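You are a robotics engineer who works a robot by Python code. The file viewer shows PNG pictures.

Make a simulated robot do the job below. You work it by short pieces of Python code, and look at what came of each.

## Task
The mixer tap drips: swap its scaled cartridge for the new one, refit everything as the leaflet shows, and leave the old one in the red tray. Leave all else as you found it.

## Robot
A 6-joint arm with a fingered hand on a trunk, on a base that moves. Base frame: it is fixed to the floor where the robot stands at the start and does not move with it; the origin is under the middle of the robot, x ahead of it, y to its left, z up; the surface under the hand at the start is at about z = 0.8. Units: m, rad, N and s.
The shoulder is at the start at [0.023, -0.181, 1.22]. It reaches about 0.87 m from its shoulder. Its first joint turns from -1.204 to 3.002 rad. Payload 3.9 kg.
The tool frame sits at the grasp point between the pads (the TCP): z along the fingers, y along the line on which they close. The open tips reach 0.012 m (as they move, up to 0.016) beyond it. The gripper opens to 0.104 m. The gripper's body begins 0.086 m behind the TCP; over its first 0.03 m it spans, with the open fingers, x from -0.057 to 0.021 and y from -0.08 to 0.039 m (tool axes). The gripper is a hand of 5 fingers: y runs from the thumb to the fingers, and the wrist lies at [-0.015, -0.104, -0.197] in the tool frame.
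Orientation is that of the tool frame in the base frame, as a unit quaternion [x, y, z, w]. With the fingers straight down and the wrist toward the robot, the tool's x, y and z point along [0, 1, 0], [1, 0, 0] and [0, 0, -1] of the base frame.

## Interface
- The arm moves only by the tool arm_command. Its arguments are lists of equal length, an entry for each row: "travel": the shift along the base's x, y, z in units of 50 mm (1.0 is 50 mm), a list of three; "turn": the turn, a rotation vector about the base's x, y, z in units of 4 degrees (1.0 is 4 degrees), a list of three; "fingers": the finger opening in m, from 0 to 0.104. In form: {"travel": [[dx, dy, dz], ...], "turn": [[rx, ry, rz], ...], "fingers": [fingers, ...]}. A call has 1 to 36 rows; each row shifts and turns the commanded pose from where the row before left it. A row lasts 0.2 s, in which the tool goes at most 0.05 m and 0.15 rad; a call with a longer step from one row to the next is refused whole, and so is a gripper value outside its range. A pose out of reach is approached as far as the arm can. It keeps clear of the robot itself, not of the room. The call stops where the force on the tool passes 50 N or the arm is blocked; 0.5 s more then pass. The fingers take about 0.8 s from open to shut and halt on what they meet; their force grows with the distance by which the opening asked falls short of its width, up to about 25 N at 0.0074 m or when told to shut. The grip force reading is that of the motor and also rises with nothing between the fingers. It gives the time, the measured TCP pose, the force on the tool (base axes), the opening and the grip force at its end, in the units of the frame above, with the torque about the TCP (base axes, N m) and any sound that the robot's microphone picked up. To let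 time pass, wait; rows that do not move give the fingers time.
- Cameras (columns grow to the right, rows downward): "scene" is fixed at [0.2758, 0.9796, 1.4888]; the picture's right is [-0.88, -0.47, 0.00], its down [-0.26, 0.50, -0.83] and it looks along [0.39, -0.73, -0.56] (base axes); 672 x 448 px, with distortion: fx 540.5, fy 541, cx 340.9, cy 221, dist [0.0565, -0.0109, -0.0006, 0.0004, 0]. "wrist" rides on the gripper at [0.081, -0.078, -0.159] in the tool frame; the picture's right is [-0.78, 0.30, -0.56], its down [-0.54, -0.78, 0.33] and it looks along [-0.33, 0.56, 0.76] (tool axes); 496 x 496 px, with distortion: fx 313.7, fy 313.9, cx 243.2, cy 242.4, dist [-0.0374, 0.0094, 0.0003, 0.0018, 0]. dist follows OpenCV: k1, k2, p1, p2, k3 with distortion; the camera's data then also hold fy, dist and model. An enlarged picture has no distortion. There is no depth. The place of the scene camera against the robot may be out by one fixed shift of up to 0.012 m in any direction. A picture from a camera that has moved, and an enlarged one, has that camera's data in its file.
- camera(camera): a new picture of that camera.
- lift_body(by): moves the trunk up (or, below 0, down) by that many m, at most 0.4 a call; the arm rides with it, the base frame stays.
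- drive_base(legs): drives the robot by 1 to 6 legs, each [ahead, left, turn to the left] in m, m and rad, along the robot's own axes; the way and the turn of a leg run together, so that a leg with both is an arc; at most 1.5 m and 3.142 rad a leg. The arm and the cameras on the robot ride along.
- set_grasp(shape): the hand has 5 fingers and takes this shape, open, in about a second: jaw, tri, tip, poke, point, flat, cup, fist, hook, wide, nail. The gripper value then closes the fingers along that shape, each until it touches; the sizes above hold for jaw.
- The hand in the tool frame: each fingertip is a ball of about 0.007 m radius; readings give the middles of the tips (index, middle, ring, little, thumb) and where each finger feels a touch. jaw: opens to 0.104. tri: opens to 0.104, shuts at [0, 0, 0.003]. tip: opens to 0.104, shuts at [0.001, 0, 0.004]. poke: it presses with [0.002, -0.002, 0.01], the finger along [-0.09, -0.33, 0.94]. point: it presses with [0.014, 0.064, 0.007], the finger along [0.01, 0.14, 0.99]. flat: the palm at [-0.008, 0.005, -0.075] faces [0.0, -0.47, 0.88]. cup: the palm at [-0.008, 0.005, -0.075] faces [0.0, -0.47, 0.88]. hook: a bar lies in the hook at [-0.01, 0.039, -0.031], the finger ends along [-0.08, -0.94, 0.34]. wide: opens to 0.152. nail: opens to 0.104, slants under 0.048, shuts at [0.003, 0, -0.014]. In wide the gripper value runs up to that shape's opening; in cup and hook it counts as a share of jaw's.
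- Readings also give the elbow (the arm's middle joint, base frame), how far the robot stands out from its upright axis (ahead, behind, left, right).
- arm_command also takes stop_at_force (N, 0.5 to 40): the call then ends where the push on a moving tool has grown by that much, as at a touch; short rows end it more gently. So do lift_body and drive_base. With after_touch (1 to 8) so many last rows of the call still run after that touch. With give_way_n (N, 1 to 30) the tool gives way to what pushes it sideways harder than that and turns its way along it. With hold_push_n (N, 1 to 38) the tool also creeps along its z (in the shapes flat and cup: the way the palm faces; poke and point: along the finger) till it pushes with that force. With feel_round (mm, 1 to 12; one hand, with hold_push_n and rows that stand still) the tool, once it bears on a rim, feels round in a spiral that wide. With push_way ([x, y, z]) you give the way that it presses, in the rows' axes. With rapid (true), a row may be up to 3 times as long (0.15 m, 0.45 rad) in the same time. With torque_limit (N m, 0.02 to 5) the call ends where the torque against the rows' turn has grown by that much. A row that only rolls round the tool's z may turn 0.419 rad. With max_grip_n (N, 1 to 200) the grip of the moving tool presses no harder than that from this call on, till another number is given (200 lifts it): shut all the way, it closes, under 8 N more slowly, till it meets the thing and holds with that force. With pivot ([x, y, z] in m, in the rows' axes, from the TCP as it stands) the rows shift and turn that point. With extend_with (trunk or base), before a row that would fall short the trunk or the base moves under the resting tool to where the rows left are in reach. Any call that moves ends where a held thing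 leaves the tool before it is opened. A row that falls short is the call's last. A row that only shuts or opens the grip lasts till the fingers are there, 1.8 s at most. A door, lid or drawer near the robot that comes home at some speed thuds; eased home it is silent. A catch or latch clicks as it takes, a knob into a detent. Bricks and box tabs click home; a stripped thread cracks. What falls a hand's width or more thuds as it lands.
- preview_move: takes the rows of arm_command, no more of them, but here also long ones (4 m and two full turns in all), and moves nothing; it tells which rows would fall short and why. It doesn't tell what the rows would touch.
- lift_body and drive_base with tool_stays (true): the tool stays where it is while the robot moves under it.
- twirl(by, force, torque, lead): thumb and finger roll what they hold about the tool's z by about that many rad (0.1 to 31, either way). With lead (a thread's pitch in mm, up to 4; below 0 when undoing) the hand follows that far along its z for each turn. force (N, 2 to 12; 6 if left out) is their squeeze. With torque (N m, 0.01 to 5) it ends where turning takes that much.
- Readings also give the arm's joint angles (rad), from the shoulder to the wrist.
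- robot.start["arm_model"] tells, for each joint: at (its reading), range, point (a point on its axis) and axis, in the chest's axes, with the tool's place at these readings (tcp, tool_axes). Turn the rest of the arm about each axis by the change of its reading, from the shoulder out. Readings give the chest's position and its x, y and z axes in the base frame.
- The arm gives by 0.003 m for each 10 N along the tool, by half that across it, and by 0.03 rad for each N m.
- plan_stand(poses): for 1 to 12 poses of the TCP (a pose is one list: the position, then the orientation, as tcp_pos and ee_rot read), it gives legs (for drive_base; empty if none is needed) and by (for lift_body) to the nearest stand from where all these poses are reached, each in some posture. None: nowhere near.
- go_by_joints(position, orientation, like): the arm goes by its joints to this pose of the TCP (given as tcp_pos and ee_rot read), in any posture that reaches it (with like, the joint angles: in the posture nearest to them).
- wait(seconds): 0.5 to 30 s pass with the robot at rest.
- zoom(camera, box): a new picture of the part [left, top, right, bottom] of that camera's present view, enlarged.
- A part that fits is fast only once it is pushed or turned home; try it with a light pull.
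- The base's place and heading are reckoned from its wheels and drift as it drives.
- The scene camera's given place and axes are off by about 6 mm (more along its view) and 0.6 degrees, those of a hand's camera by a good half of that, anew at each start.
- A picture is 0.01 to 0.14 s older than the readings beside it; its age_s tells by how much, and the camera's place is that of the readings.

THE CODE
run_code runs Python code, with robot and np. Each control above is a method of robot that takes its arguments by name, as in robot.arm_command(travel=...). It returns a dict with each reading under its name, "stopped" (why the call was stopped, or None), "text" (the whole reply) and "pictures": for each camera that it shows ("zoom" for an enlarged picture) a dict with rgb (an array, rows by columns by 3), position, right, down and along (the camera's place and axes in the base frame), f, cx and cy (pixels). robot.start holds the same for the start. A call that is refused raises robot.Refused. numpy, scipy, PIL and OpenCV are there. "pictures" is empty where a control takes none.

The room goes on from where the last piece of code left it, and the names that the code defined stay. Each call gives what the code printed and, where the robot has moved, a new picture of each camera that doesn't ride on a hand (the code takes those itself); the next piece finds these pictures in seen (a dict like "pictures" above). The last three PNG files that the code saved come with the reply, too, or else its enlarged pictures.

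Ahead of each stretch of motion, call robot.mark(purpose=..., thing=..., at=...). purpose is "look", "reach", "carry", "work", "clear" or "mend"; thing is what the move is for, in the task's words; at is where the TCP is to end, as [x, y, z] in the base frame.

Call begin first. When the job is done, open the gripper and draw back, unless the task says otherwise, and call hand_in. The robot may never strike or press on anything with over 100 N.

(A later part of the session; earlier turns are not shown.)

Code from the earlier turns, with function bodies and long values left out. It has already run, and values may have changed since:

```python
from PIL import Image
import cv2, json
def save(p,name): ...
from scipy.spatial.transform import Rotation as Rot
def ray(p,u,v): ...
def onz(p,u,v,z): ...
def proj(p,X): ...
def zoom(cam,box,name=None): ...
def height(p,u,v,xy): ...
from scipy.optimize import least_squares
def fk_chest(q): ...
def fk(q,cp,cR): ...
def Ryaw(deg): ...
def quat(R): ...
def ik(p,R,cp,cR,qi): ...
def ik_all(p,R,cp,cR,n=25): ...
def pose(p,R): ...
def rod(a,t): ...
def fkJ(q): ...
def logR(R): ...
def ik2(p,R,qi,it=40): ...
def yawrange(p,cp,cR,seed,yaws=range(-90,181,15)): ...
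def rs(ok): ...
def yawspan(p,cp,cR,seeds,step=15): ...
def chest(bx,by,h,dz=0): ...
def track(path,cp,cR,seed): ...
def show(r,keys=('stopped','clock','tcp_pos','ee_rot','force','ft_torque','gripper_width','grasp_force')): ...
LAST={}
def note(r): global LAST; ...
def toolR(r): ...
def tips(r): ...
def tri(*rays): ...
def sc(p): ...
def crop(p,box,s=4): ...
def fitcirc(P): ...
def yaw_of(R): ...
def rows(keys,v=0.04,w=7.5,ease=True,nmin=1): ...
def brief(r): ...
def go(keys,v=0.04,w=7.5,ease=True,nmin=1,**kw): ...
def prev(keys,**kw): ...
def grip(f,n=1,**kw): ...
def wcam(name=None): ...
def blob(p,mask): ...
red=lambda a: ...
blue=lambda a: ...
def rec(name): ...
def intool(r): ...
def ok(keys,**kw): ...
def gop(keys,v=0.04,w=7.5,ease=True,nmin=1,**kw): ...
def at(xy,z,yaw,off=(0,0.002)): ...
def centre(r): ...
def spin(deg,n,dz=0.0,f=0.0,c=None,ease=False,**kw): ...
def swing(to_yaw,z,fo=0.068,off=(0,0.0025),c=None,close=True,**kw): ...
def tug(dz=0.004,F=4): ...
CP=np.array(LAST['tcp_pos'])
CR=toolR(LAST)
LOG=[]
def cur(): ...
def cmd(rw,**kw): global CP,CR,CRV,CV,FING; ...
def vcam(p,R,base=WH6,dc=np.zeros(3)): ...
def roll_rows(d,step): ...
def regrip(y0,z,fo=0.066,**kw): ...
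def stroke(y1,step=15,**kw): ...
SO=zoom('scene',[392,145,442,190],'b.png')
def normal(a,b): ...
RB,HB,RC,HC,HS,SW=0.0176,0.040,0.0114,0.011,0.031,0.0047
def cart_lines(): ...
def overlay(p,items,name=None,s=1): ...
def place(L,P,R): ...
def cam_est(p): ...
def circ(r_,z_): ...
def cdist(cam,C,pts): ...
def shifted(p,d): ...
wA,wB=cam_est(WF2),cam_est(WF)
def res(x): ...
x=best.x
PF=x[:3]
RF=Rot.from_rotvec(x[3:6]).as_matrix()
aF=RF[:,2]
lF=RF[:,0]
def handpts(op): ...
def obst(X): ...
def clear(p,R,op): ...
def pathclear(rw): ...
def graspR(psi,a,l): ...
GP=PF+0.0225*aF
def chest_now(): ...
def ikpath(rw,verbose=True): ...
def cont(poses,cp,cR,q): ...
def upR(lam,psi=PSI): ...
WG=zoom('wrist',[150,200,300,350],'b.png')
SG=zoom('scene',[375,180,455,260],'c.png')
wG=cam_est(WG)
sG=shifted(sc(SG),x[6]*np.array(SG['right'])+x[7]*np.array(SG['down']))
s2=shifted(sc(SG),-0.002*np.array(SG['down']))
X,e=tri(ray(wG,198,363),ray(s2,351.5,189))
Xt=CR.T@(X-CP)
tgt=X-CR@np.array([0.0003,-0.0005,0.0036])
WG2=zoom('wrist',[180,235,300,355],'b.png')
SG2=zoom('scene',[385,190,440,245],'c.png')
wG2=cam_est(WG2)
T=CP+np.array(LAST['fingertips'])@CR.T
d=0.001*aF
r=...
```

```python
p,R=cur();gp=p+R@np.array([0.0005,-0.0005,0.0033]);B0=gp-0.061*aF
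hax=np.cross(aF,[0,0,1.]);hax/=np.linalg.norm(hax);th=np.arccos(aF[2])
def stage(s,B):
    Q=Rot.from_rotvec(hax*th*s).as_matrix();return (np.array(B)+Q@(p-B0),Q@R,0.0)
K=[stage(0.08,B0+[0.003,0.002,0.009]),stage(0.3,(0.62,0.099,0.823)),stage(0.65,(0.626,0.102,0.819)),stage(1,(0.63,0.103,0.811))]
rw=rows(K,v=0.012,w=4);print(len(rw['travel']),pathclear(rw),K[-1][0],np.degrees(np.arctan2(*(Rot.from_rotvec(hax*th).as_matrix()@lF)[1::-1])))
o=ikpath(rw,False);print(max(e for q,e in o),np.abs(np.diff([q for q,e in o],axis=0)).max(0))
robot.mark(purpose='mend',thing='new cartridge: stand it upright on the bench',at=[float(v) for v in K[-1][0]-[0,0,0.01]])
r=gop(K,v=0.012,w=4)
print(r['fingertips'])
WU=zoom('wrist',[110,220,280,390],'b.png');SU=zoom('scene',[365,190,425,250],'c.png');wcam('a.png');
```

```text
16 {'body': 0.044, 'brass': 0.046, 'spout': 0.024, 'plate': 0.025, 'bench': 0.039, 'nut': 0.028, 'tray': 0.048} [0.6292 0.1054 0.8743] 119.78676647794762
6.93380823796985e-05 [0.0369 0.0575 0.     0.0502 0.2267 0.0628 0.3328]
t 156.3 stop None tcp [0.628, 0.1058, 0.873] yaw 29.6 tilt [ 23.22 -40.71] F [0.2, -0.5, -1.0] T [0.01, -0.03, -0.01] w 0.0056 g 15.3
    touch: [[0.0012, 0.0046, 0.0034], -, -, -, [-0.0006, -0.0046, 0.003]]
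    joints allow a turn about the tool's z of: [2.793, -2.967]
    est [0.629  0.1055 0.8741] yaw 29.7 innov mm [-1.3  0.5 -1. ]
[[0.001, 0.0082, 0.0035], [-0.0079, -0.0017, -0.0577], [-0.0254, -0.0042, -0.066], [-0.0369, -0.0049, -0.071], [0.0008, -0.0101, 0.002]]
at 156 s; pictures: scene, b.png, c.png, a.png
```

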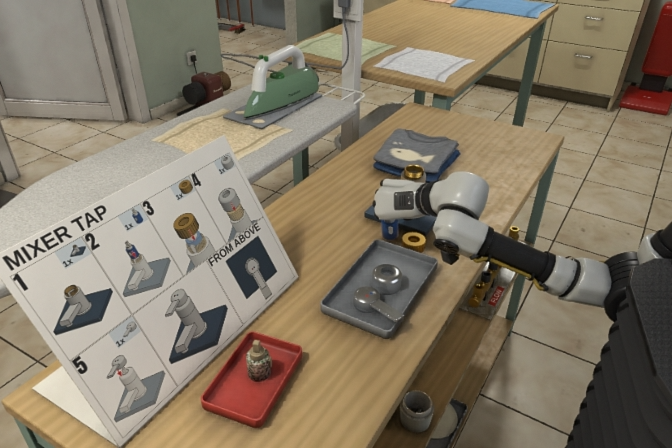

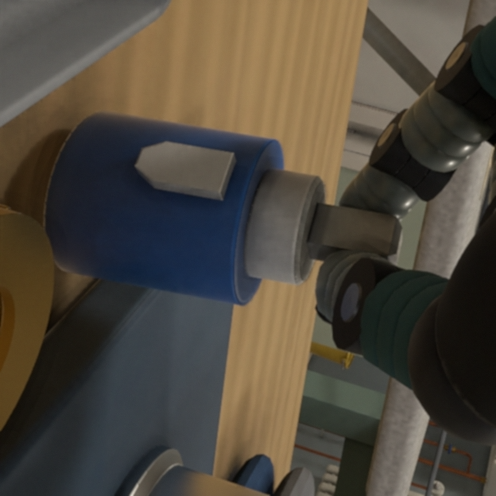

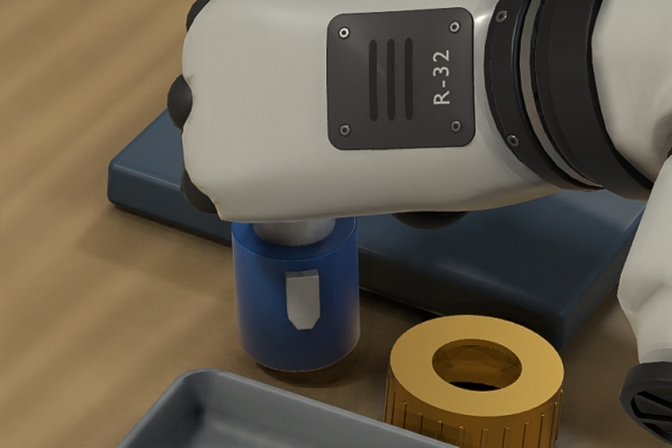

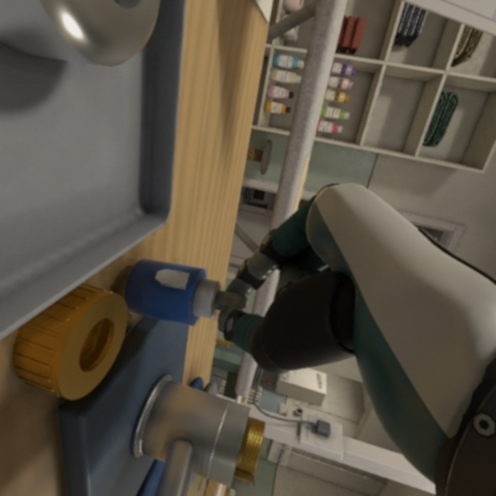

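```python
HB=0.039
def fitcart(obs,P0,R0_,prior=None):
    def rs_(x):
        P=x[:3];R=Rot.from_rotvec(x[3:6]).as_matrix()@R0_;T=lambda L:P+np.atleast_2d(L)@R.T;o=[]
        for k,(cam,pts,circs) in enumerate(obs):
            if k>0: cam=shifted(cam,x[6]*np.array(cam['right'])+x[7]*np.array(cam['down']))
            for M,uv in pts: o.append(proj(cam,T(M))[0]-uv)
            for (r_,z_),uv in circs: o.append(cdist(cam,T(circ(r_,z_)),uv))
        o.append(x[6:8]/0.001)
        if prior: o.append(prior(P,R))
        return np.concatenate(o)
    s_=least_squares(rs_,np.r_[P0,0,0,0,0,0],x_scale=[.001]*3+[.05]*3+[.001]*2)
    P=s_.x[:3];R=Rot.from_rotvec(s_.x[3:6]).as_matrix()@R0_
    print('rms',np.sqrt((s_.fun**2).mean()).round(2),'top',P,'bottom',P-HB*R[:,2],'tilt xy deg',np.degrees(R[:2,2]).round(1),'lug %.1f'%(np.degrees(np.arctan2(R[1,0],R[0,0]))%360),'soff',s_.x[6:8])
    return P,R
wU=cam_est(WU);sU=shifted(sc(SU),-0.002*np.array(SG['down']))
LT1,LT2,LTIP=[0.0206,-0.0045,-0.0045],[0.0206,0.0045,-0.0045],[0.0206,0,-0.0225]
PU,RU=fitcart([(wU,[([0,0,0.030],(397,236)),(LT1,(235,153)),(LT2,(222,199)),(LTIP,(138,158))],[((RB,-0.0004),[(268,139),(250,190),(238,245),(238,295),(283,160)]),((RB,-HB+0.0004),[(97,114),(62,150),(45,210),(55,262)])]),
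 (sU,[(LT1,(287,277)),(LT2,(319,276)),(LTIP,(305,329))],[((RB,-0.0004),[(232,232),(357,225),(295,260)]),((RB,-HB+0.0004),[(240,345),(300,372),(360,338)])])],[0.63,0.103,0.85],Rot.from_euler('z',120,degrees=True).as_matrix())
overlay(wU,[(place(cart_lines(),PU,RU),(255,0,0))],'a.png');overlay(sU,[(place(cart_lines(),PU,RU),(255,0,0))],'b.png');
```

```text
rms 2.64 top [0.6234 0.1052 0.849 ] bottom [0.6187 0.1029 0.8104] tilt xy deg [6.9 3.5] lug 122.4 soff [0.0034 0.0038]
at 156 s; pictures: a.png, b.png
```

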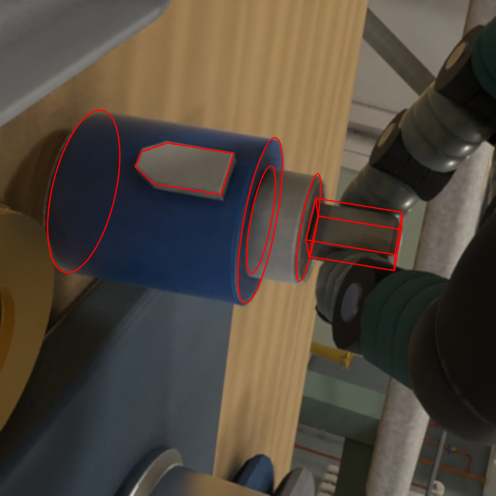

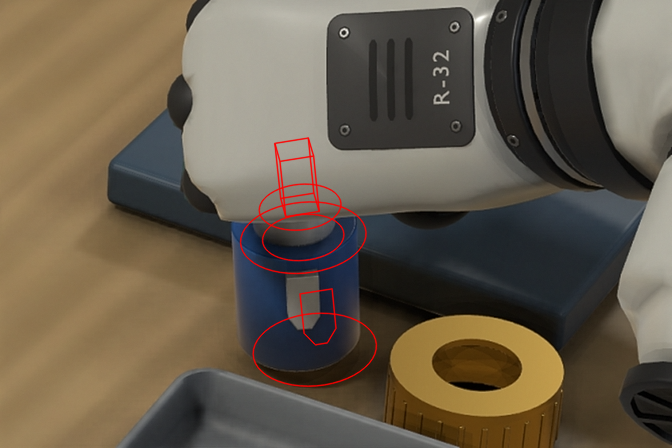

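```python
p,R=cur();a=RU[:,2];hx=np.cross(a,[0,0,1.]);Q=Rot.from_rotvec(hx/np.linalg.norm(hx)*np.arccos(a[2])).as_matrix()
Bc=PU-HB*a;pn=np.array([0.626,0.104,0.8065])+Q@(p-Bc)
robot.mark(purpose='mend',thing='new cartridge: stand it upright on the bench',at=[float(v) for v in pn-[0,0,0.007]])
r=gop([(pn,Q@R,0.0)],v=0.01,w=3)
r=gop([(pn-[0,0,0.016],Q@R,0.0)],v=0.002,ease=False,stop_at_force=2.5)
WU2=zoom('wrist',[110,220,280,390],'b.png');SU2=zoom('scene',[365,190,425,250],'c.png')
```

```text
t 157.6 stop None tcp [0.6283, 0.1028, 0.87] yaw 29.6 tilt [ 26.93 -38.85] F [0.4, 0.9, -0.5] T [0.0, 0.01, -0.04] w 0.0061 g 14.7
    touch: [[0.0016, 0.0042, 0.0033], -, -, -, [0.0012, -0.0049, 0.0016]]
    joints allow a turn about the tool's z of: [2.793, -2.967]
    est [0.6284 0.1027 0.8708] yaw 29.7 innov mm [-0.2 -0.  -0.9]
t 159.0 stop stopped in row 5: the force on the tool changed by as much as was asked; the commanded pose now lies on the row's line, as far along as the tool got tcp [0.6277, 0.1018, 0.8649] yaw 29.6 tilt [ 26.92 -38.91] F [0.8, -0.3, -0.1] T [-0.01, 0.0, 0.02] w 0.0056 g 15.2
    touch: [[0.0007, 0.0044, 0.0026], -, -, -, [0.0005, -0.0046, 0.0023]]
    joints allow a turn about the tool's z of: [2.793, -2.967]
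    stopped in row 5: the force on the tool changed by as much as was asked; the commanded pose now lies on the row's line, as far along as the tool got
    est [0.6283 0.1026 0.8649] yaw 29.7 innov mm [-0.9 -0.9  9.9]
at 159 s; pictures: scene, b.png, c.png
```

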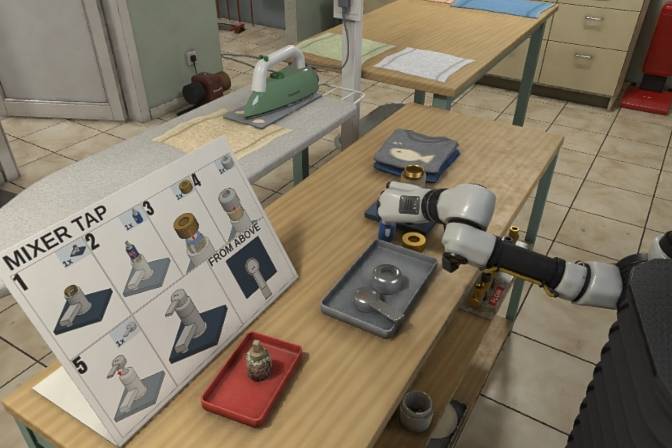

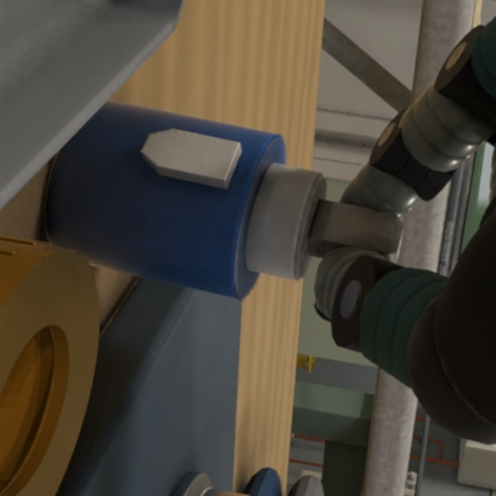

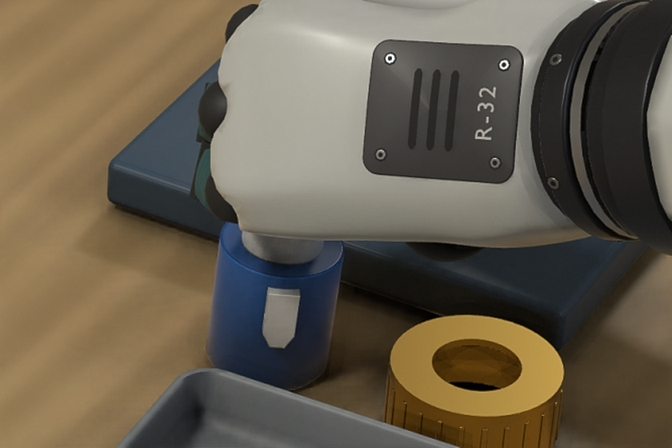

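```python
r=cmd(dict(travel=[[0,0,0]]*2,turn=[[0,0,0]]*2,fingers=[0.014,0.034]))
WU3=zoom('wrist',[110,220,280,390],'a.png')
p,R=cur();CN=np.array([0.629,0.104])
Rm=Rot.from_rotvec(0.5*Rot.from_matrix(Ryaw(9)@R.T).as_rotvec()).as_matrix()@R
K=[(p+[-0.003,0.004,0.022],Rot.from_rotvec(0.1*Rot.from_matrix(Ryaw(9)@R.T).as_rotvec()).as_matrix()@R,0.05),((0.626,0.108,0.908),Rm,0.07),((*CN,0.912),9,0.09)]
rw=rows(K,w=7);print(pathclear(rw),ok(K,w=7))
robot.mark(purpose='mend',thing='new cartridge: grip anew by its body',at=[0.629,0.104,0.836])
r=gop(K,w=7)
r=note(robot.set_grasp(shape='tri'));brief(r);FING=0.104
W11=wcam('b.png');SU3=zoom('scene',[365,190,425,250],'c.png')
```

```text
t 160.9 stop None tcp [0.6274, 0.1015, 0.8649] yaw 29.6 tilt [ 26.93 -38.85] F [0.0, 0.3, 0.6] T [0.05, -0.04, 0.02] w 0.0345 g 0.1
    mean force: [0.06, 0.0, -0.2]
    joints allow a turn about the tool's z of: [2.793, -2.967]
    est [0.6281 0.1024 0.8648] yaw 29.7 innov mm [-0.9 -1.1 -0.1]
{'body': 0.075, 'brass': 0.07, 'spout': 0.081, 'plate': 0.052, 'bench': 0.062, 'nut': 0.044, 'tray': 0.054} ok
t 163.5 stop None tcp [0.6279, 0.1036, 0.9127] yaw 8.8 tilt [-0.17  0.15] F [0.5, 0.6, -0.3] T [-0.03, -0.02, 0.02] w 0.092 g 0.1
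    joints allow a turn about the tool's z of: [1.745, -1.571]
    est [0.6288 0.1039 0.9123] yaw 9.0 innov mm [-1.2 -0.5  0.8]
t 164.4 stop None tcp [0.6281, 0.1034, 0.9128] yaw 8.8 tilt [0. 0.] F [0.5, 0.0, 0.3] T [-0.03, 0.02, -0.01] w 0.0954 g 0.1
at 165 s; pictures: scene, a.png, b.png, c.png
```

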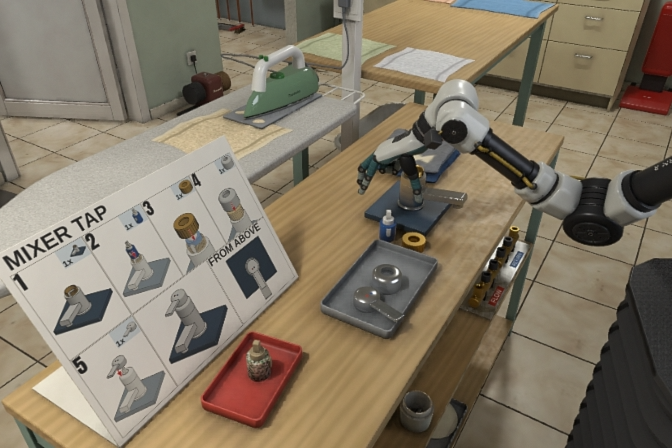

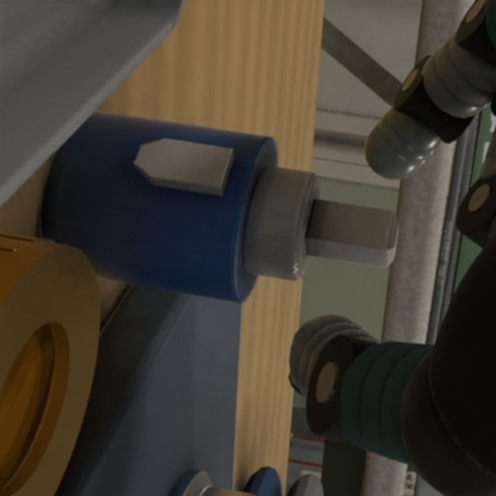

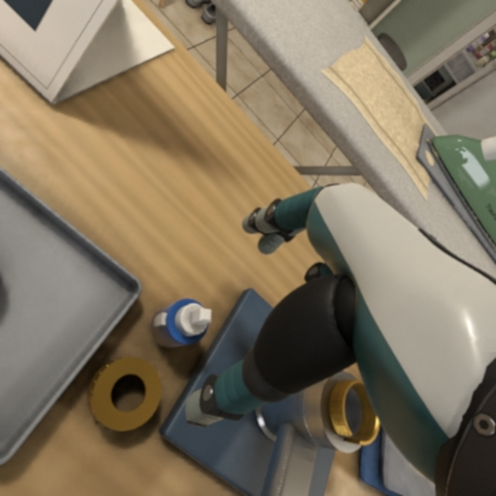

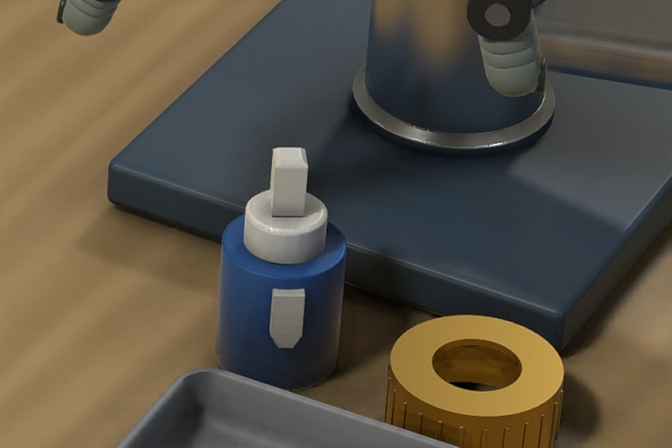

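```python
WV=zoom('wrist',[140,280,225,365],'a.png')
wV=cam_est(WV)
print(tri(ray(wV,380,212),ray(sc(SU3),290,152)),tri(ray(wV,380,212),ray(cam_est(WV) if False else vcam((0.6281,0.1024,0.8648),Rot.from_quat(LOG[-2][2]['ee_rot']).as_matrix(),WU3),392,238)))
```

```text
(array([0.6264, 0.1054, 0.873 ]), [0.002238989618981958, 0.002238989618981985]) (array([0.6264, 0.1036, 0.8675]), [0.00010162196136901025, 0.00010162196136897525])
at 167 s; pictures: a.png
```

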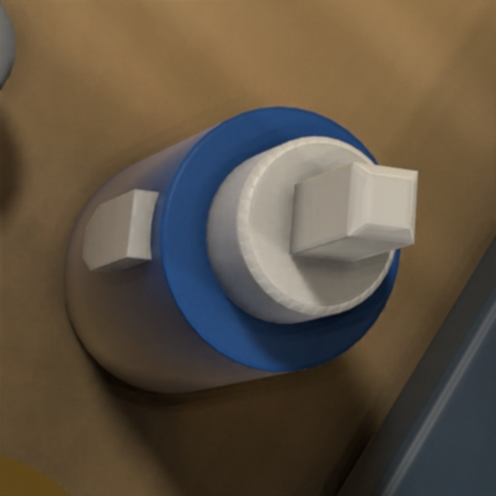

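```python
c,rad,_=fitcirc([onz(wV,u,v,0.8395) for u,v in [(275,107),(215,128),(175,175),(162,235),(175,295),(215,348),(280,371),(345,351),(388,302),(340,124)]]);print(c,rad)
st=onz(wV,389,204,0.870);a,b=onz(wV,134,189,0.835),onz(wV,127,256,0.835);e,f_=onz(wV,296,184,0.8505),onz(wV,292,254,0.8505)
print(st,normal(a,b),normal(e,f_),np.degrees(np.arctan2(*((a+b)[:2]/2-c)[::-1])))
CN=(c+st[:2])/2
K=[(at(CN,0.875,5,(0,0.001)),5,0.058),(at(CN,0.8352,5,(0,0.001)),5,0.052)]
r=gop(K,v=0.025)
print(r['fingertips'])
WN4=zoom('wrist',[170,230,310,370],'b.png');SU4=zoom('scene',[365,190,425,250],'c.png')
```

```text
[0.6272 0.1041] 0.017744884746619553
[0.6268 0.1039 0.87  ] 119.78957561637364 120.50905008699982 118.69558057381677
t 170.5 stop None tcp [0.6275, 0.1031, 0.8369] yaw 5.1 tilt [-0.07 -0.25] F [0.2, 0.9, 0.9] T [-0.01, 0.0, 0.01] w 0.051 g 0.0
    joints allow a turn about the tool's z of: [2.443, -1.92]
    est [0.6262 0.1038 0.8356] yaw 5.0 innov mm [ 1.5 -1.   1.4]
[[0.009, 0.0323, 0.0037], [-0.009, 0.0331, 0.0042], [-0.0246, -0.0066, -0.0544], [-0.0361, -0.0084, -0.0611], [-0.0003, -0.0332, 0.0038]]
at 171 s; pictures: scene, b.png, c.png
```

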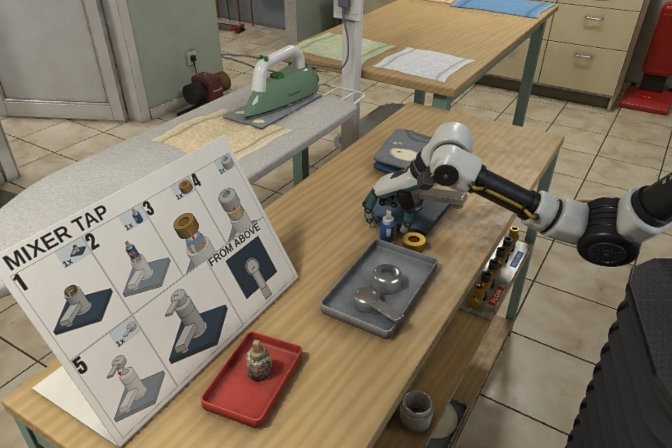

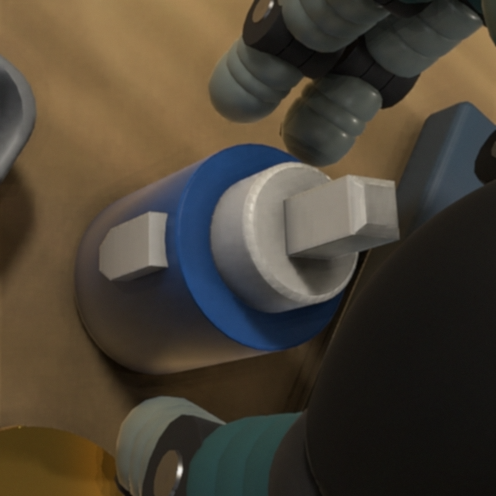

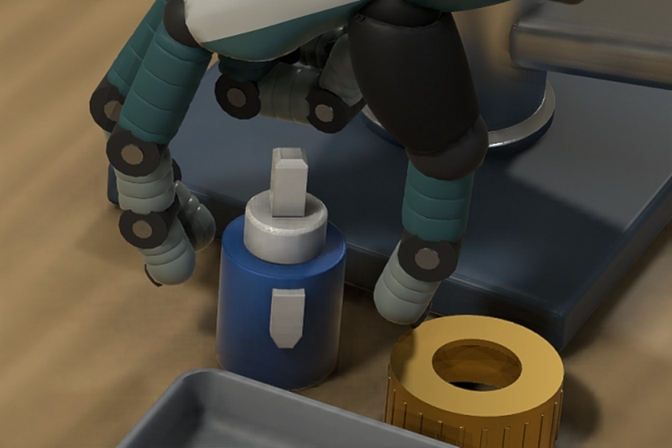

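```python
w4=cam_est(WN4)
c,rad,_=fitcirc([onz(w4,u,v,0.8395) for u,v in [(243,144),(205,160),(183,195),(180,245),(198,297),(232,335),(275,351),(315,337),(285,152)]]);print(c,rad)
off=CR.T@(np.r_[c,CP[2]]-CP);st=onz(w4,378,207,0.870);print(off,CR.T@(st-CP))
d=CR@np.array([off[0]-0.0006,off[1]-0.001,0]);print(d)
r=cmd(dict(travel=[(d/0.05).tolist()]+[[0,0,0]]*4,turn=[[0,0,0]]*5,fingers=[0.043,0.0,0.0,0.0,0.0]),max_grip_n=14);print(centre(r),r['fingertips'])
WN5=zoom('wrist',[170,230,310,370],'b.png');SU5=zoom('scene',[365,190,425,250],'c.png')
```

```text
[0.628 0.103] 0.01790371805786776
[-0.0009  0.0017  0.    ] [-0.0007  0.001  -0.0344]
[ 0.0008 -0.0015  0.    ]
t 173.0 stop None tcp [0.6273, 0.1021, 0.8367] yaw 5.1 tilt [-0.07 -0.25] F [0.3, -1.3, 1.2] T [0.02, -0.03, 0.01] w 0.0271 g 12.7
    mean force: [0.0, -0.12, 0.09]
    touch: [[0.0061, 0.0159, 0.0034], [-0.0067, 0.0173, 0.0043], -, -, [-0.0012, -0.0167, 0.0036]]
    joints allow a turn about the tool's z of: [2.443, -1.92]
    est [0.6271 0.1023 0.8357] yaw 5.0 innov mm [ 0.2 -0.   0.8]
(array([0.6279, 0.1006, 0.8337]), array([-0.0015,  0.0004]), np.float64(0.0218)) [[0.0089, 0.0196, 0.0041], [-0.0085, 0.0211, 0.0042], [-0.0248, -0.0061, -0.0638], [-0.0358, -0.0067, -0.0687], [0.0001, -0.0213, 0.0026]]
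at 173 s; pictures: scene, b.png, c.png
```

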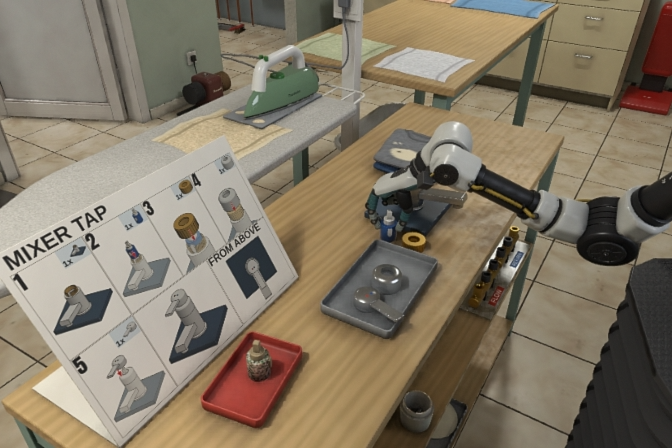

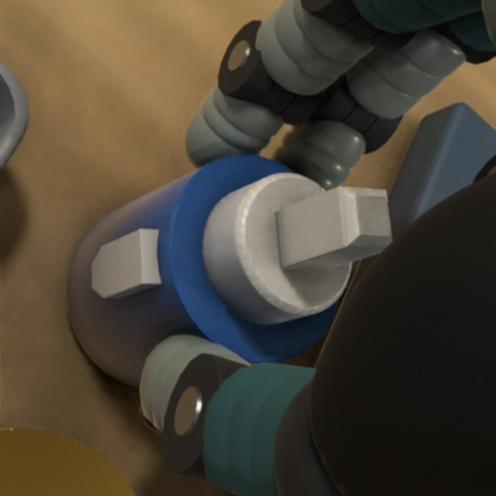

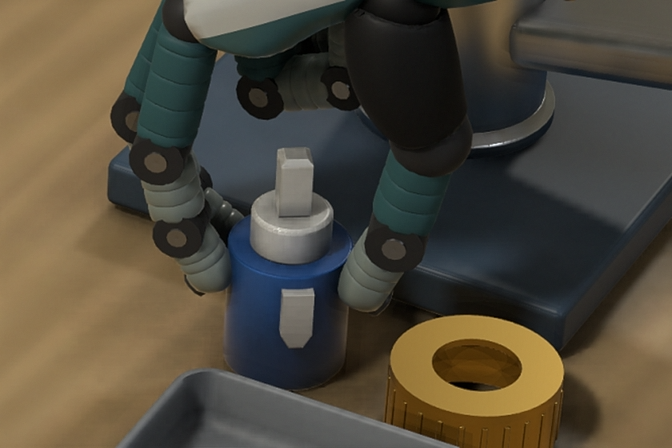

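```python
p,R=cur()
robot.mark(purpose='carry',thing='new cartridge into the tap',at=[0.626,-0.023,0.918])
r=gop([(p+[0,0,0.02],5,0)],v=0.01,ease=False);print(centre(r))
WN6=zoom('wrist',[170,230,310,370],'a.png')
def shift_of(A,B,box):
    a=cv2.cvtColor(A['rgb'],cv2.COLOR_RGB2GRAY);b=cv2.cvtColor(B['rgb'],cv2.COLOR_RGB2GRAY);l,t,r_,bt=box
    m=cv2.matchTemplate(b,a[t:bt,l:r_],cv2.TM_CCOEFF_NORMED);_,v,_,loc=cv2.minMaxLoc(m);return loc[0]-l,loc[1]-t,round(v,2)
s1,s2_=shift_of(WN5,WN6,(230,175,385,320)),shift_of(WN5,WN6,(90,222,170,305));print(s1,s2_)
if max(abs(s1[0]),abs(s1[1]),abs(s2_[0]),abs(s2_[1]))<=9:
    r=gop([(p+[0,-0.003,0.085],14,0),((0.627,0.06,0.962),35,0),((0.626,-0.015,0.962),57,0),((0.6255,-0.0232,0.952),60,0)],v=0.028,w=6)
    print(centre(r),r['fingertips'])
    WN7=zoom('wrist',[150,230,310,390],'b.png');SN8=zoom('scene',[388,135,444,190],'c.png')
```

```text
t 174.2 stop None tcp [0.6275, 0.1015, 0.8556] yaw 5.1 tilt [-0.07 -0.25] F [0.2, 0.1, 0.1] T [0.02, 0.0, -0.02] w 0.0276 g 13.9
    touch: [[0.0058, 0.0161, 0.0039], [-0.0072, 0.0168, 0.0036], -, -, [-0.0006, -0.0167, 0.003]]
    joints allow a turn about the tool's z of: [2.094, -1.92]
    est [0.6271 0.1022 0.8557] yaw 5.0 innov mm [ 0.4 -0.8 -0.2]
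(array([0.6281, 0.1001, 0.8526]), array([-0.0014,  0.0005]), np.float64(0.0218))
(0, 1, 0.98) (0, -1, 0.97)
t 177.0 stop None tcp [0.6251, -0.0223, 0.9536] yaw 60.0 tilt [0.39 0.13] F [0.5, -0.2, -0.7] T [0.01, 0.01, 0.03] w 0.0276 g 14.2
    touch: [[0.0061, 0.0161, 0.0034], [-0.0079, 0.0171, 0.0029], -, -, [-0.0008, -0.0171, 0.0029]]
    joints allow a turn about the tool's z of: [2.618, -0.524]
    est [ 0.6254 -0.0231  0.9523] yaw 60.0 innov mm [-0.5  0.9  1.8]
(array([ 0.6266, -0.0226,  0.9506]), array([-0.0014,  0.0005]), np.float64(0.0218)) [[0.0094, 0.0194, 0.0041], [-0.0085, 0.0211, 0.0042], [-0.0252, -0.0039, -0.0674], [-0.0367, -0.006, -0.0714], [0.0001, -0.0213, 0.0026]]
at 177 s; pictures: scene, a.png, b.png, c.png
```

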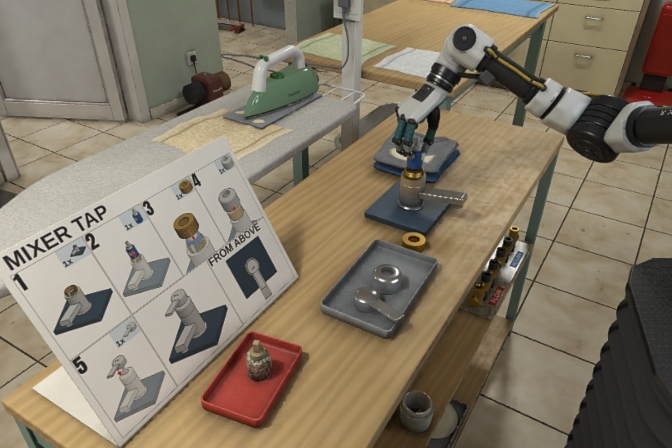

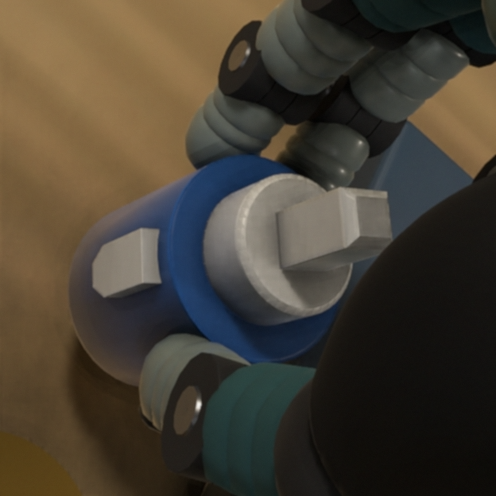

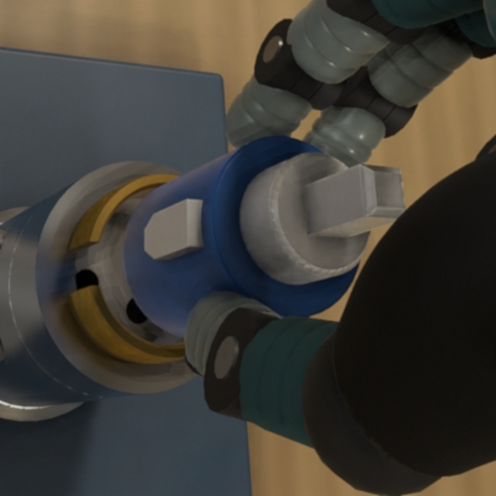

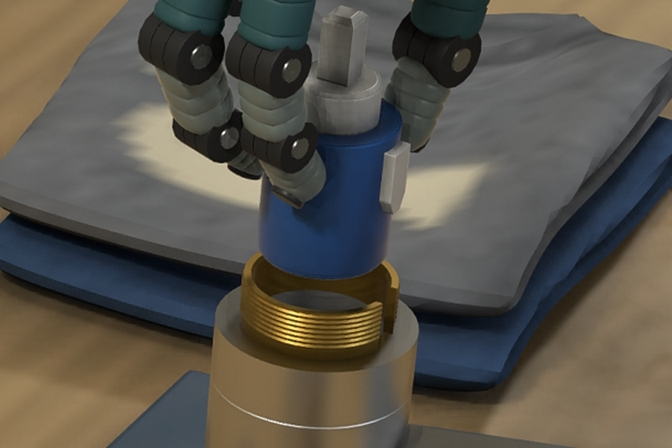

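```python
WN8=zoom('wrist',[158,272,243,357],'a.png')
crop(SN8,(230,120,430,360),4).save('b.png')
```

```text
at 177 s; pictures: a.png, b.png
```

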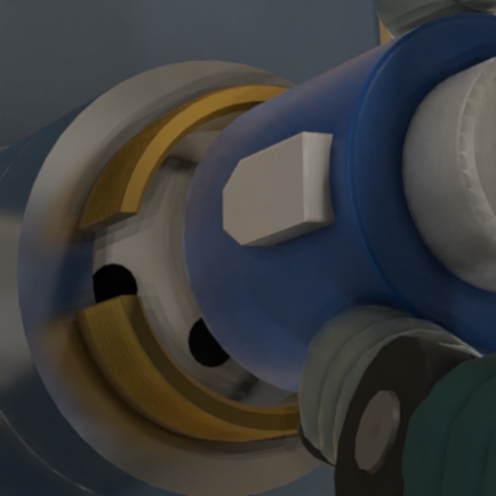

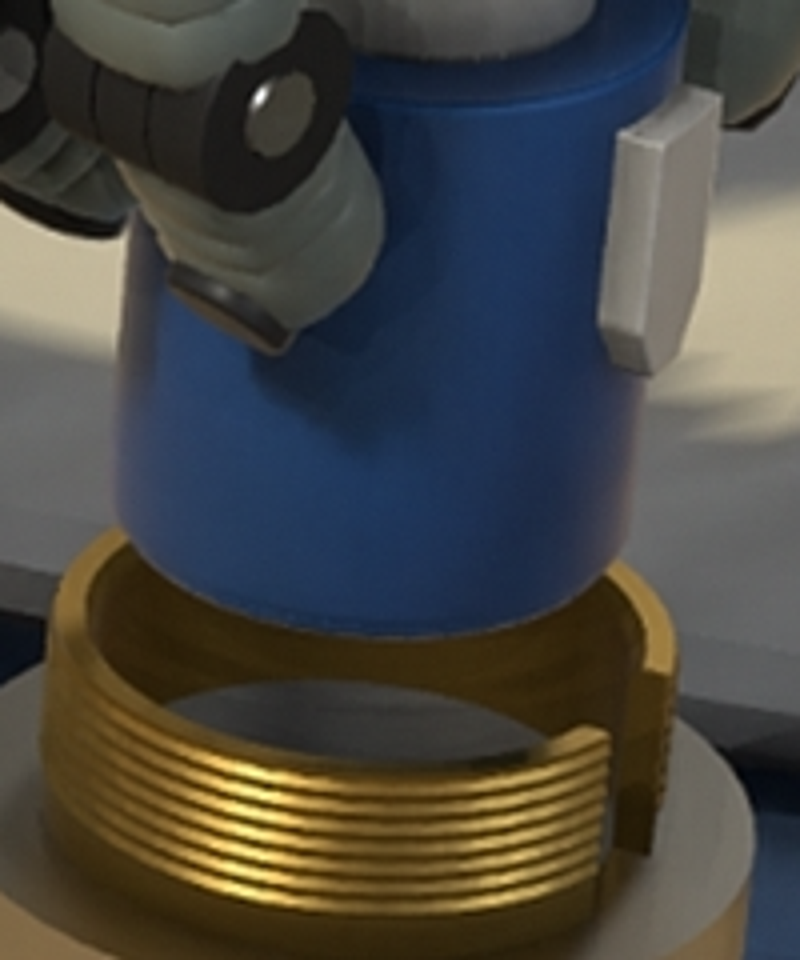

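```python
w8,w7=cam_est(WN8),cam_est(WN7)
ring_in=[(137,212),(146,180),(165,150),(195,122),(230,107),(260,102)]
ring_out=[(120,297),(135,345),(165,388),(205,418),(255,431),(295,428)]
ring_out2=[(121,211),(130,175),(152,140),(185,110),(225,90),(262,86)]
cr,rr,e=fitcirc([onz(w8,u,v,0.908) for u,v in ring_out+ring_out2]);print('ring outer',cr,rr,e.round(4))
print('inner r',[np.linalg.norm(onz(w8,u,v,0.908)[:2]-cr).round(4) for u,v in ring_in+[(137,295),(160,352),(205,392),(260,407)]])
cb,rb_,e=fitcirc([onz(w8,u,v,0.8955) for u,v in [(205,60),(130,76),(70,122),(30,190),(18,270),(33,360),(80,440),(150,488)]]);print('body top',cb,rb_)
sa,sb=onz(w8,121,211,0.908),onz(w8,120,297,0.908);print('slot',sa,sb,np.linalg.norm(sa-sb),np.degrees(np.arctan2(*((sa+sb)[:2]/2-cr)[::-1]))%360)
# scene camera shifted so that the ring sits where the wrist camera sees it
s8=sc(SN8);uv=proj(s8,np.r_[cr,0.908])[0];print(uv)
dist_=np.linalg.norm(np.r_[cr,0.908]-s8['position'])
s8=shifted(s8,((uv[0]-321.3)*np.array(s8['right'])+(uv[1]-279)*np.array(s8['down']))*dist_/s8['f'])
cv=lambda u,v:(230+u/4-0.4,120+v/4-0.4)
to8=lambda u,v:tuple(proj(w8,sum(np.array(ray(w7,u,v))*np.array([[1],[0.2]])))[0])
PC,RCt=fitcart([(w8,[([0,0,0.0305],to8(386,192)),(LT1,(303,133)),(LT2,(304,222)),(LTIP,(224,207))],[((RB,-0.0004),[to8(*q) for q in [(280,137),(238,153),(217,190),(215,235),(232,277),(300,316),(340,297)]]),((RB,-HB+0.0004),[(205,158),(187,200),(184,250),(198,310),(232,360),(280,388)])]),
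 (s8,[(LT1,cv(667,142)),(LT2,cv(720,95)),([0,0,0.0305],(345,14))],[((RB,-0.0004),[cv(400,105),cv(560,98),cv(660,55)]),((RB,-HB+0.0004),[cv(116,510),cv(200,594),cv(380,637),cv(560,603),cv(632,520)])])],[0.626,-0.023,0.955],Rot.from_euler('z',177,degrees=True).as_matrix())
ring=[np.r_[cr,0]+circ(rr,0.908)]
overlay(w8,[(place(cart_lines(),PC,RCt),(255,0,0)),(ring,(0,255,0))],'a.png',2);overlay(s8,[(place(cart_lines(),PC,RCt),(255,0,0)),(ring,(0,255,0))],'b.png',2);
```

```text
ring outer [ 0.6238 -0.0247] 0.021150474272392552 [-0.0002  0.0002  0.0003  0.0003 -0.0001 -0.0004 -0.0004 -0.     -0.0001 -0.0001  0.0002  0.0001]
inner r [np.float64(0.0188), np.float64(0.0191), np.float64(0.0191), np.float64(0.0192), np.float64(0.0191), np.float64(0.0192), np.float64(0.0189), np.float64(0.0192), np.float64(0.0188), np.float64(0.0183)]
body top [ 0.6234 -0.0248] 0.028053092307764364
slot [ 0.604  -0.0185  0.908 ] [ 0.6032 -0.0284  0.908 ] 0.0100266854765621 176.53511809557816
[331.3293 279.9498]
rms 2.12 top [ 0.6256 -0.0244  0.9554] bottom [ 0.6251 -0.0247  0.9164] tilt xy deg [0.7 0.4] lug 174.6 soff [-0.0014  0.0009]
at 177 s; pictures: a.png, b.png
```

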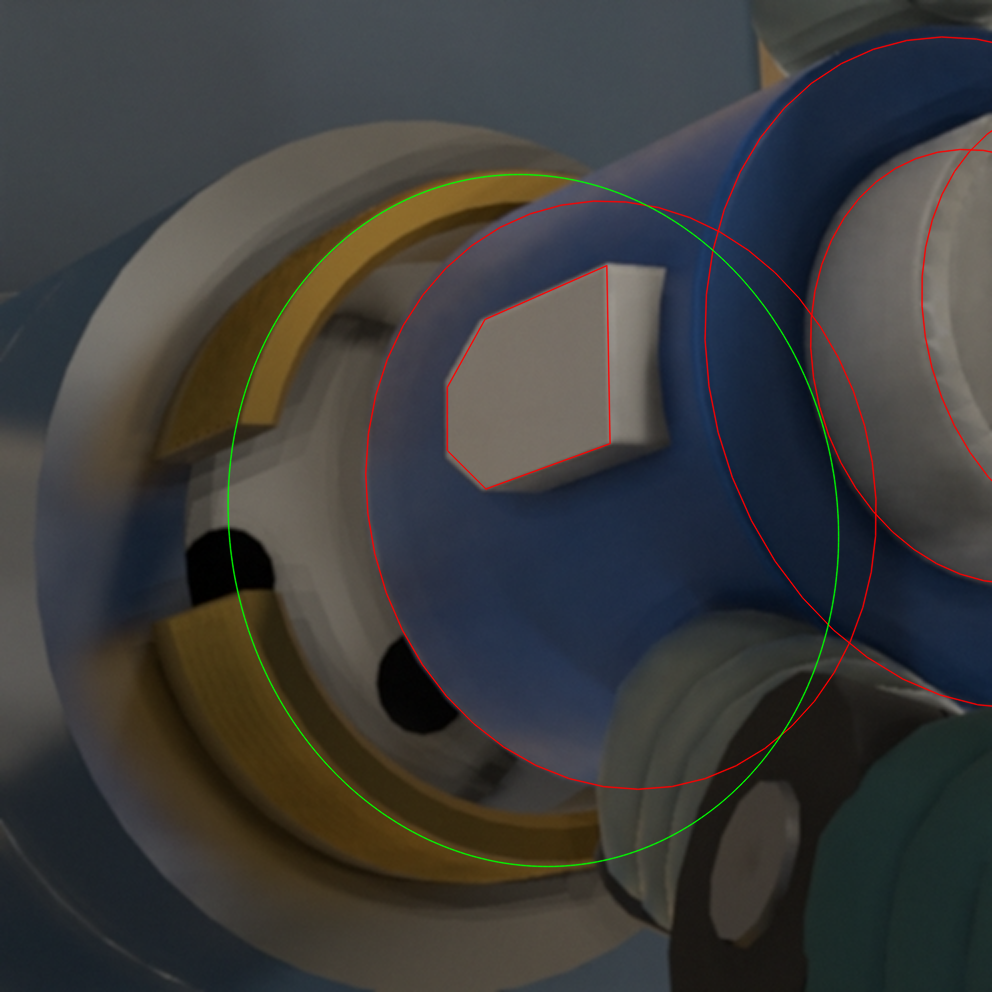

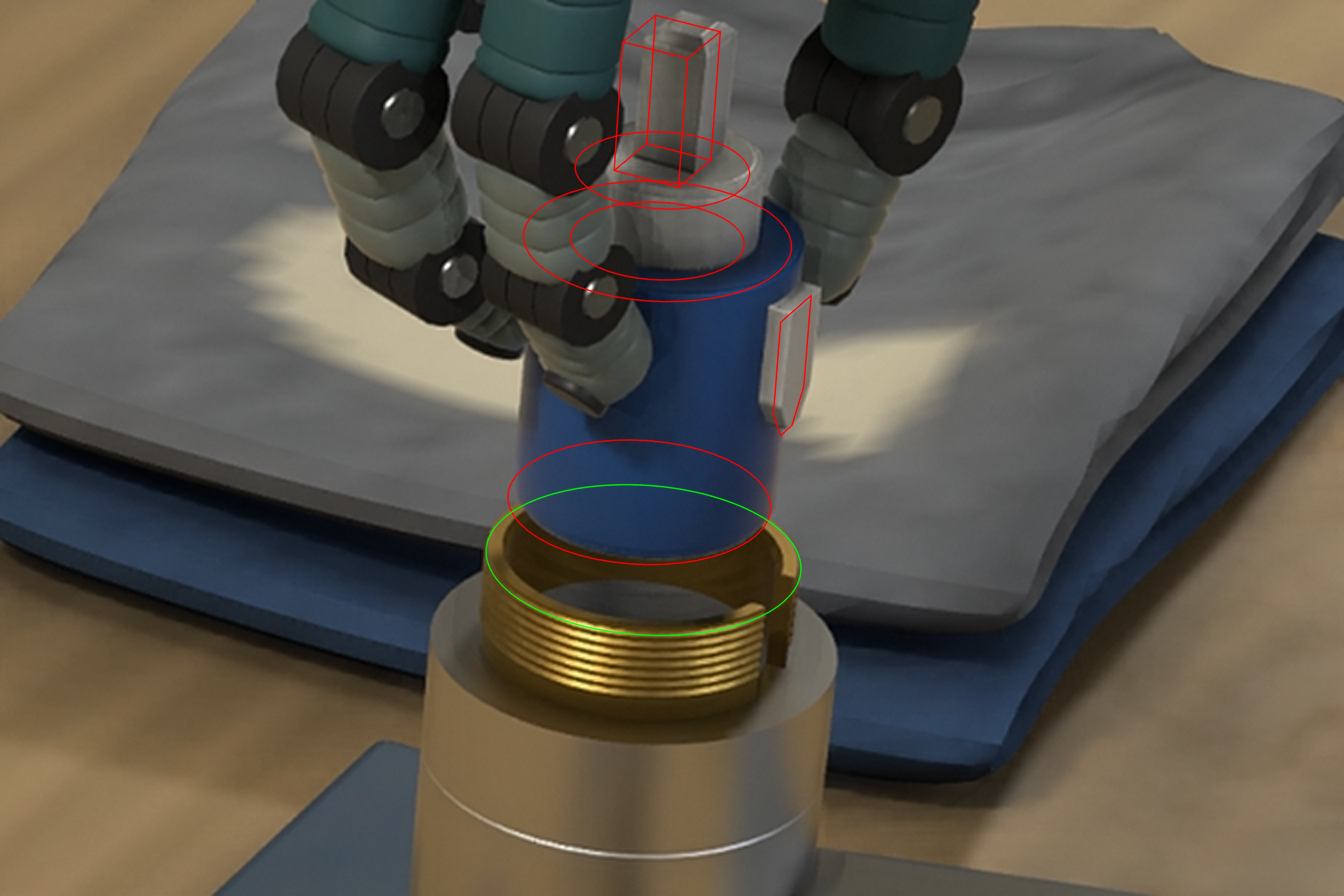

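```python
p,R=cur();t_=p+[-0.0005,0,0]
robot.mark(purpose='carry',thing='new cartridge into the tap',at=[float(t_[0]),float(t_[1]),0.917])
r=gop([(t_+[0,0,-0.005],62,0),((t_[0],t_[1],0.9135),62,0)],v=0.004,ease=False,stop_at_force=4)
print(centre(r))
WN9=zoom('wrist',[150,230,310,390],'b.png');SN9=zoom('scene',[388,135,444,190],'c.png')
```

```text
t 179.7 stop stopped in row 10: the force on the tool changed by as much as was asked; the commanded pose now lies on the row's line, as far along as the tool got tcp [0.6258, -0.0225, 0.9208] yaw 62.1 tilt [0.08 0.33] F [-0.1, 1.0, 1.4] T [0.06, -0.07, -0.03] w 0.0268 g 14.4
    touch: [[0.0065, 0.0163, 0.0038], [-0.008, 0.0172, 0.0045], -, -, [-0.0003, -0.0169, 0.0033]]
    joints allow a turn about the tool's z of: [2.793, -0.524]
    stopped in row 10: the force on the tool changed by as much as was asked; the commanded pose now lies on the row's line, as far along as the tool got
    est [ 0.6251 -0.023   0.9203] yaw 62.1 innov mm [0.9 0.4 6.9]
(array([ 0.6269, -0.0226,  0.9178]), array([-0.001 ,  0.0004]), np.float64(0.0217))
at 180 s; pictures: scene, b.png, c.png
```

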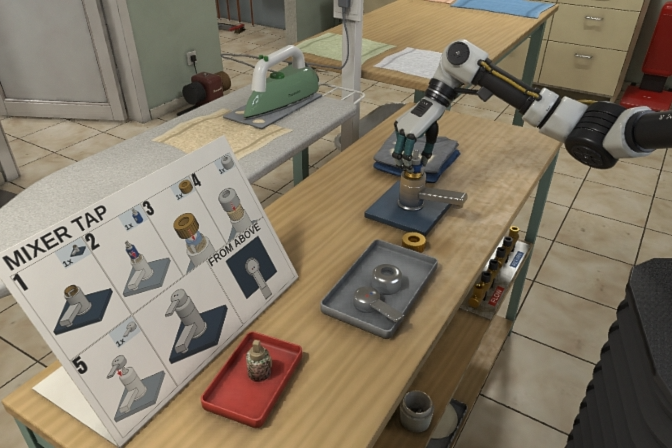

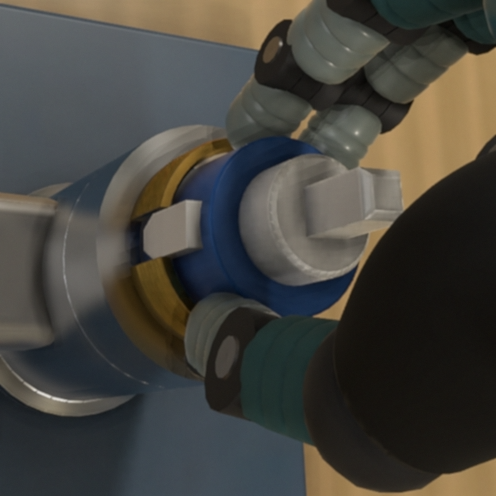

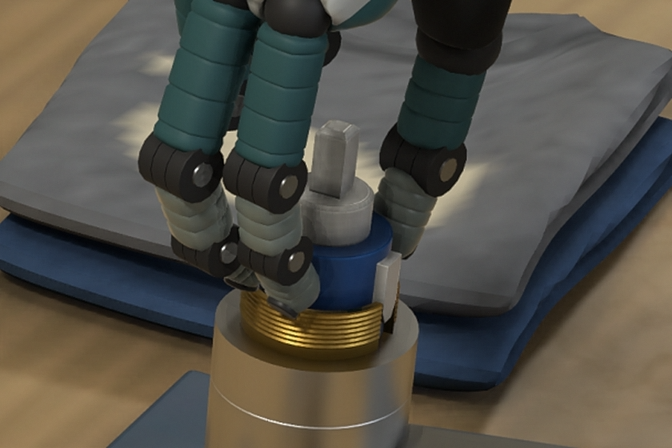

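```python
r=cmd(dict(travel=[[0,0,0.01],[0,0,0],[0,0,0]],turn=[[0,0,0]]*3,fingers=[0.036,0.052,0.052]))
WN10=zoom('wrist',[150,230,310,390],'b.png');SO2=zoom('scene',[392,145,442,190],'c.png')
Image.fromarray(np.hstack([SO['rgb'][40:400,160:460],SO2['rgb'][40:400,160:460]])).resize((1200,720),Image.BICUBIC).save('a.png')
```

```text
t 181.6 stop None tcp [0.6238, -0.0231, 0.9206] yaw 61.9 tilt [-0.03  0.36] F [0.2, 0.2, 0.9] T [-0.01, -0.03, 0.02] w 0.0518 g 0.1
    mean force: [0.02, 0.29, -0.27]
    joints allow a turn about the tool's z of: [2.793, -0.524]
    est [ 0.6249 -0.023   0.9206] yaw 62.0 innov mm [-1.3 -0.1 -0.5]
at 182 s; pictures: scene, b.png, c.png, a.png
```

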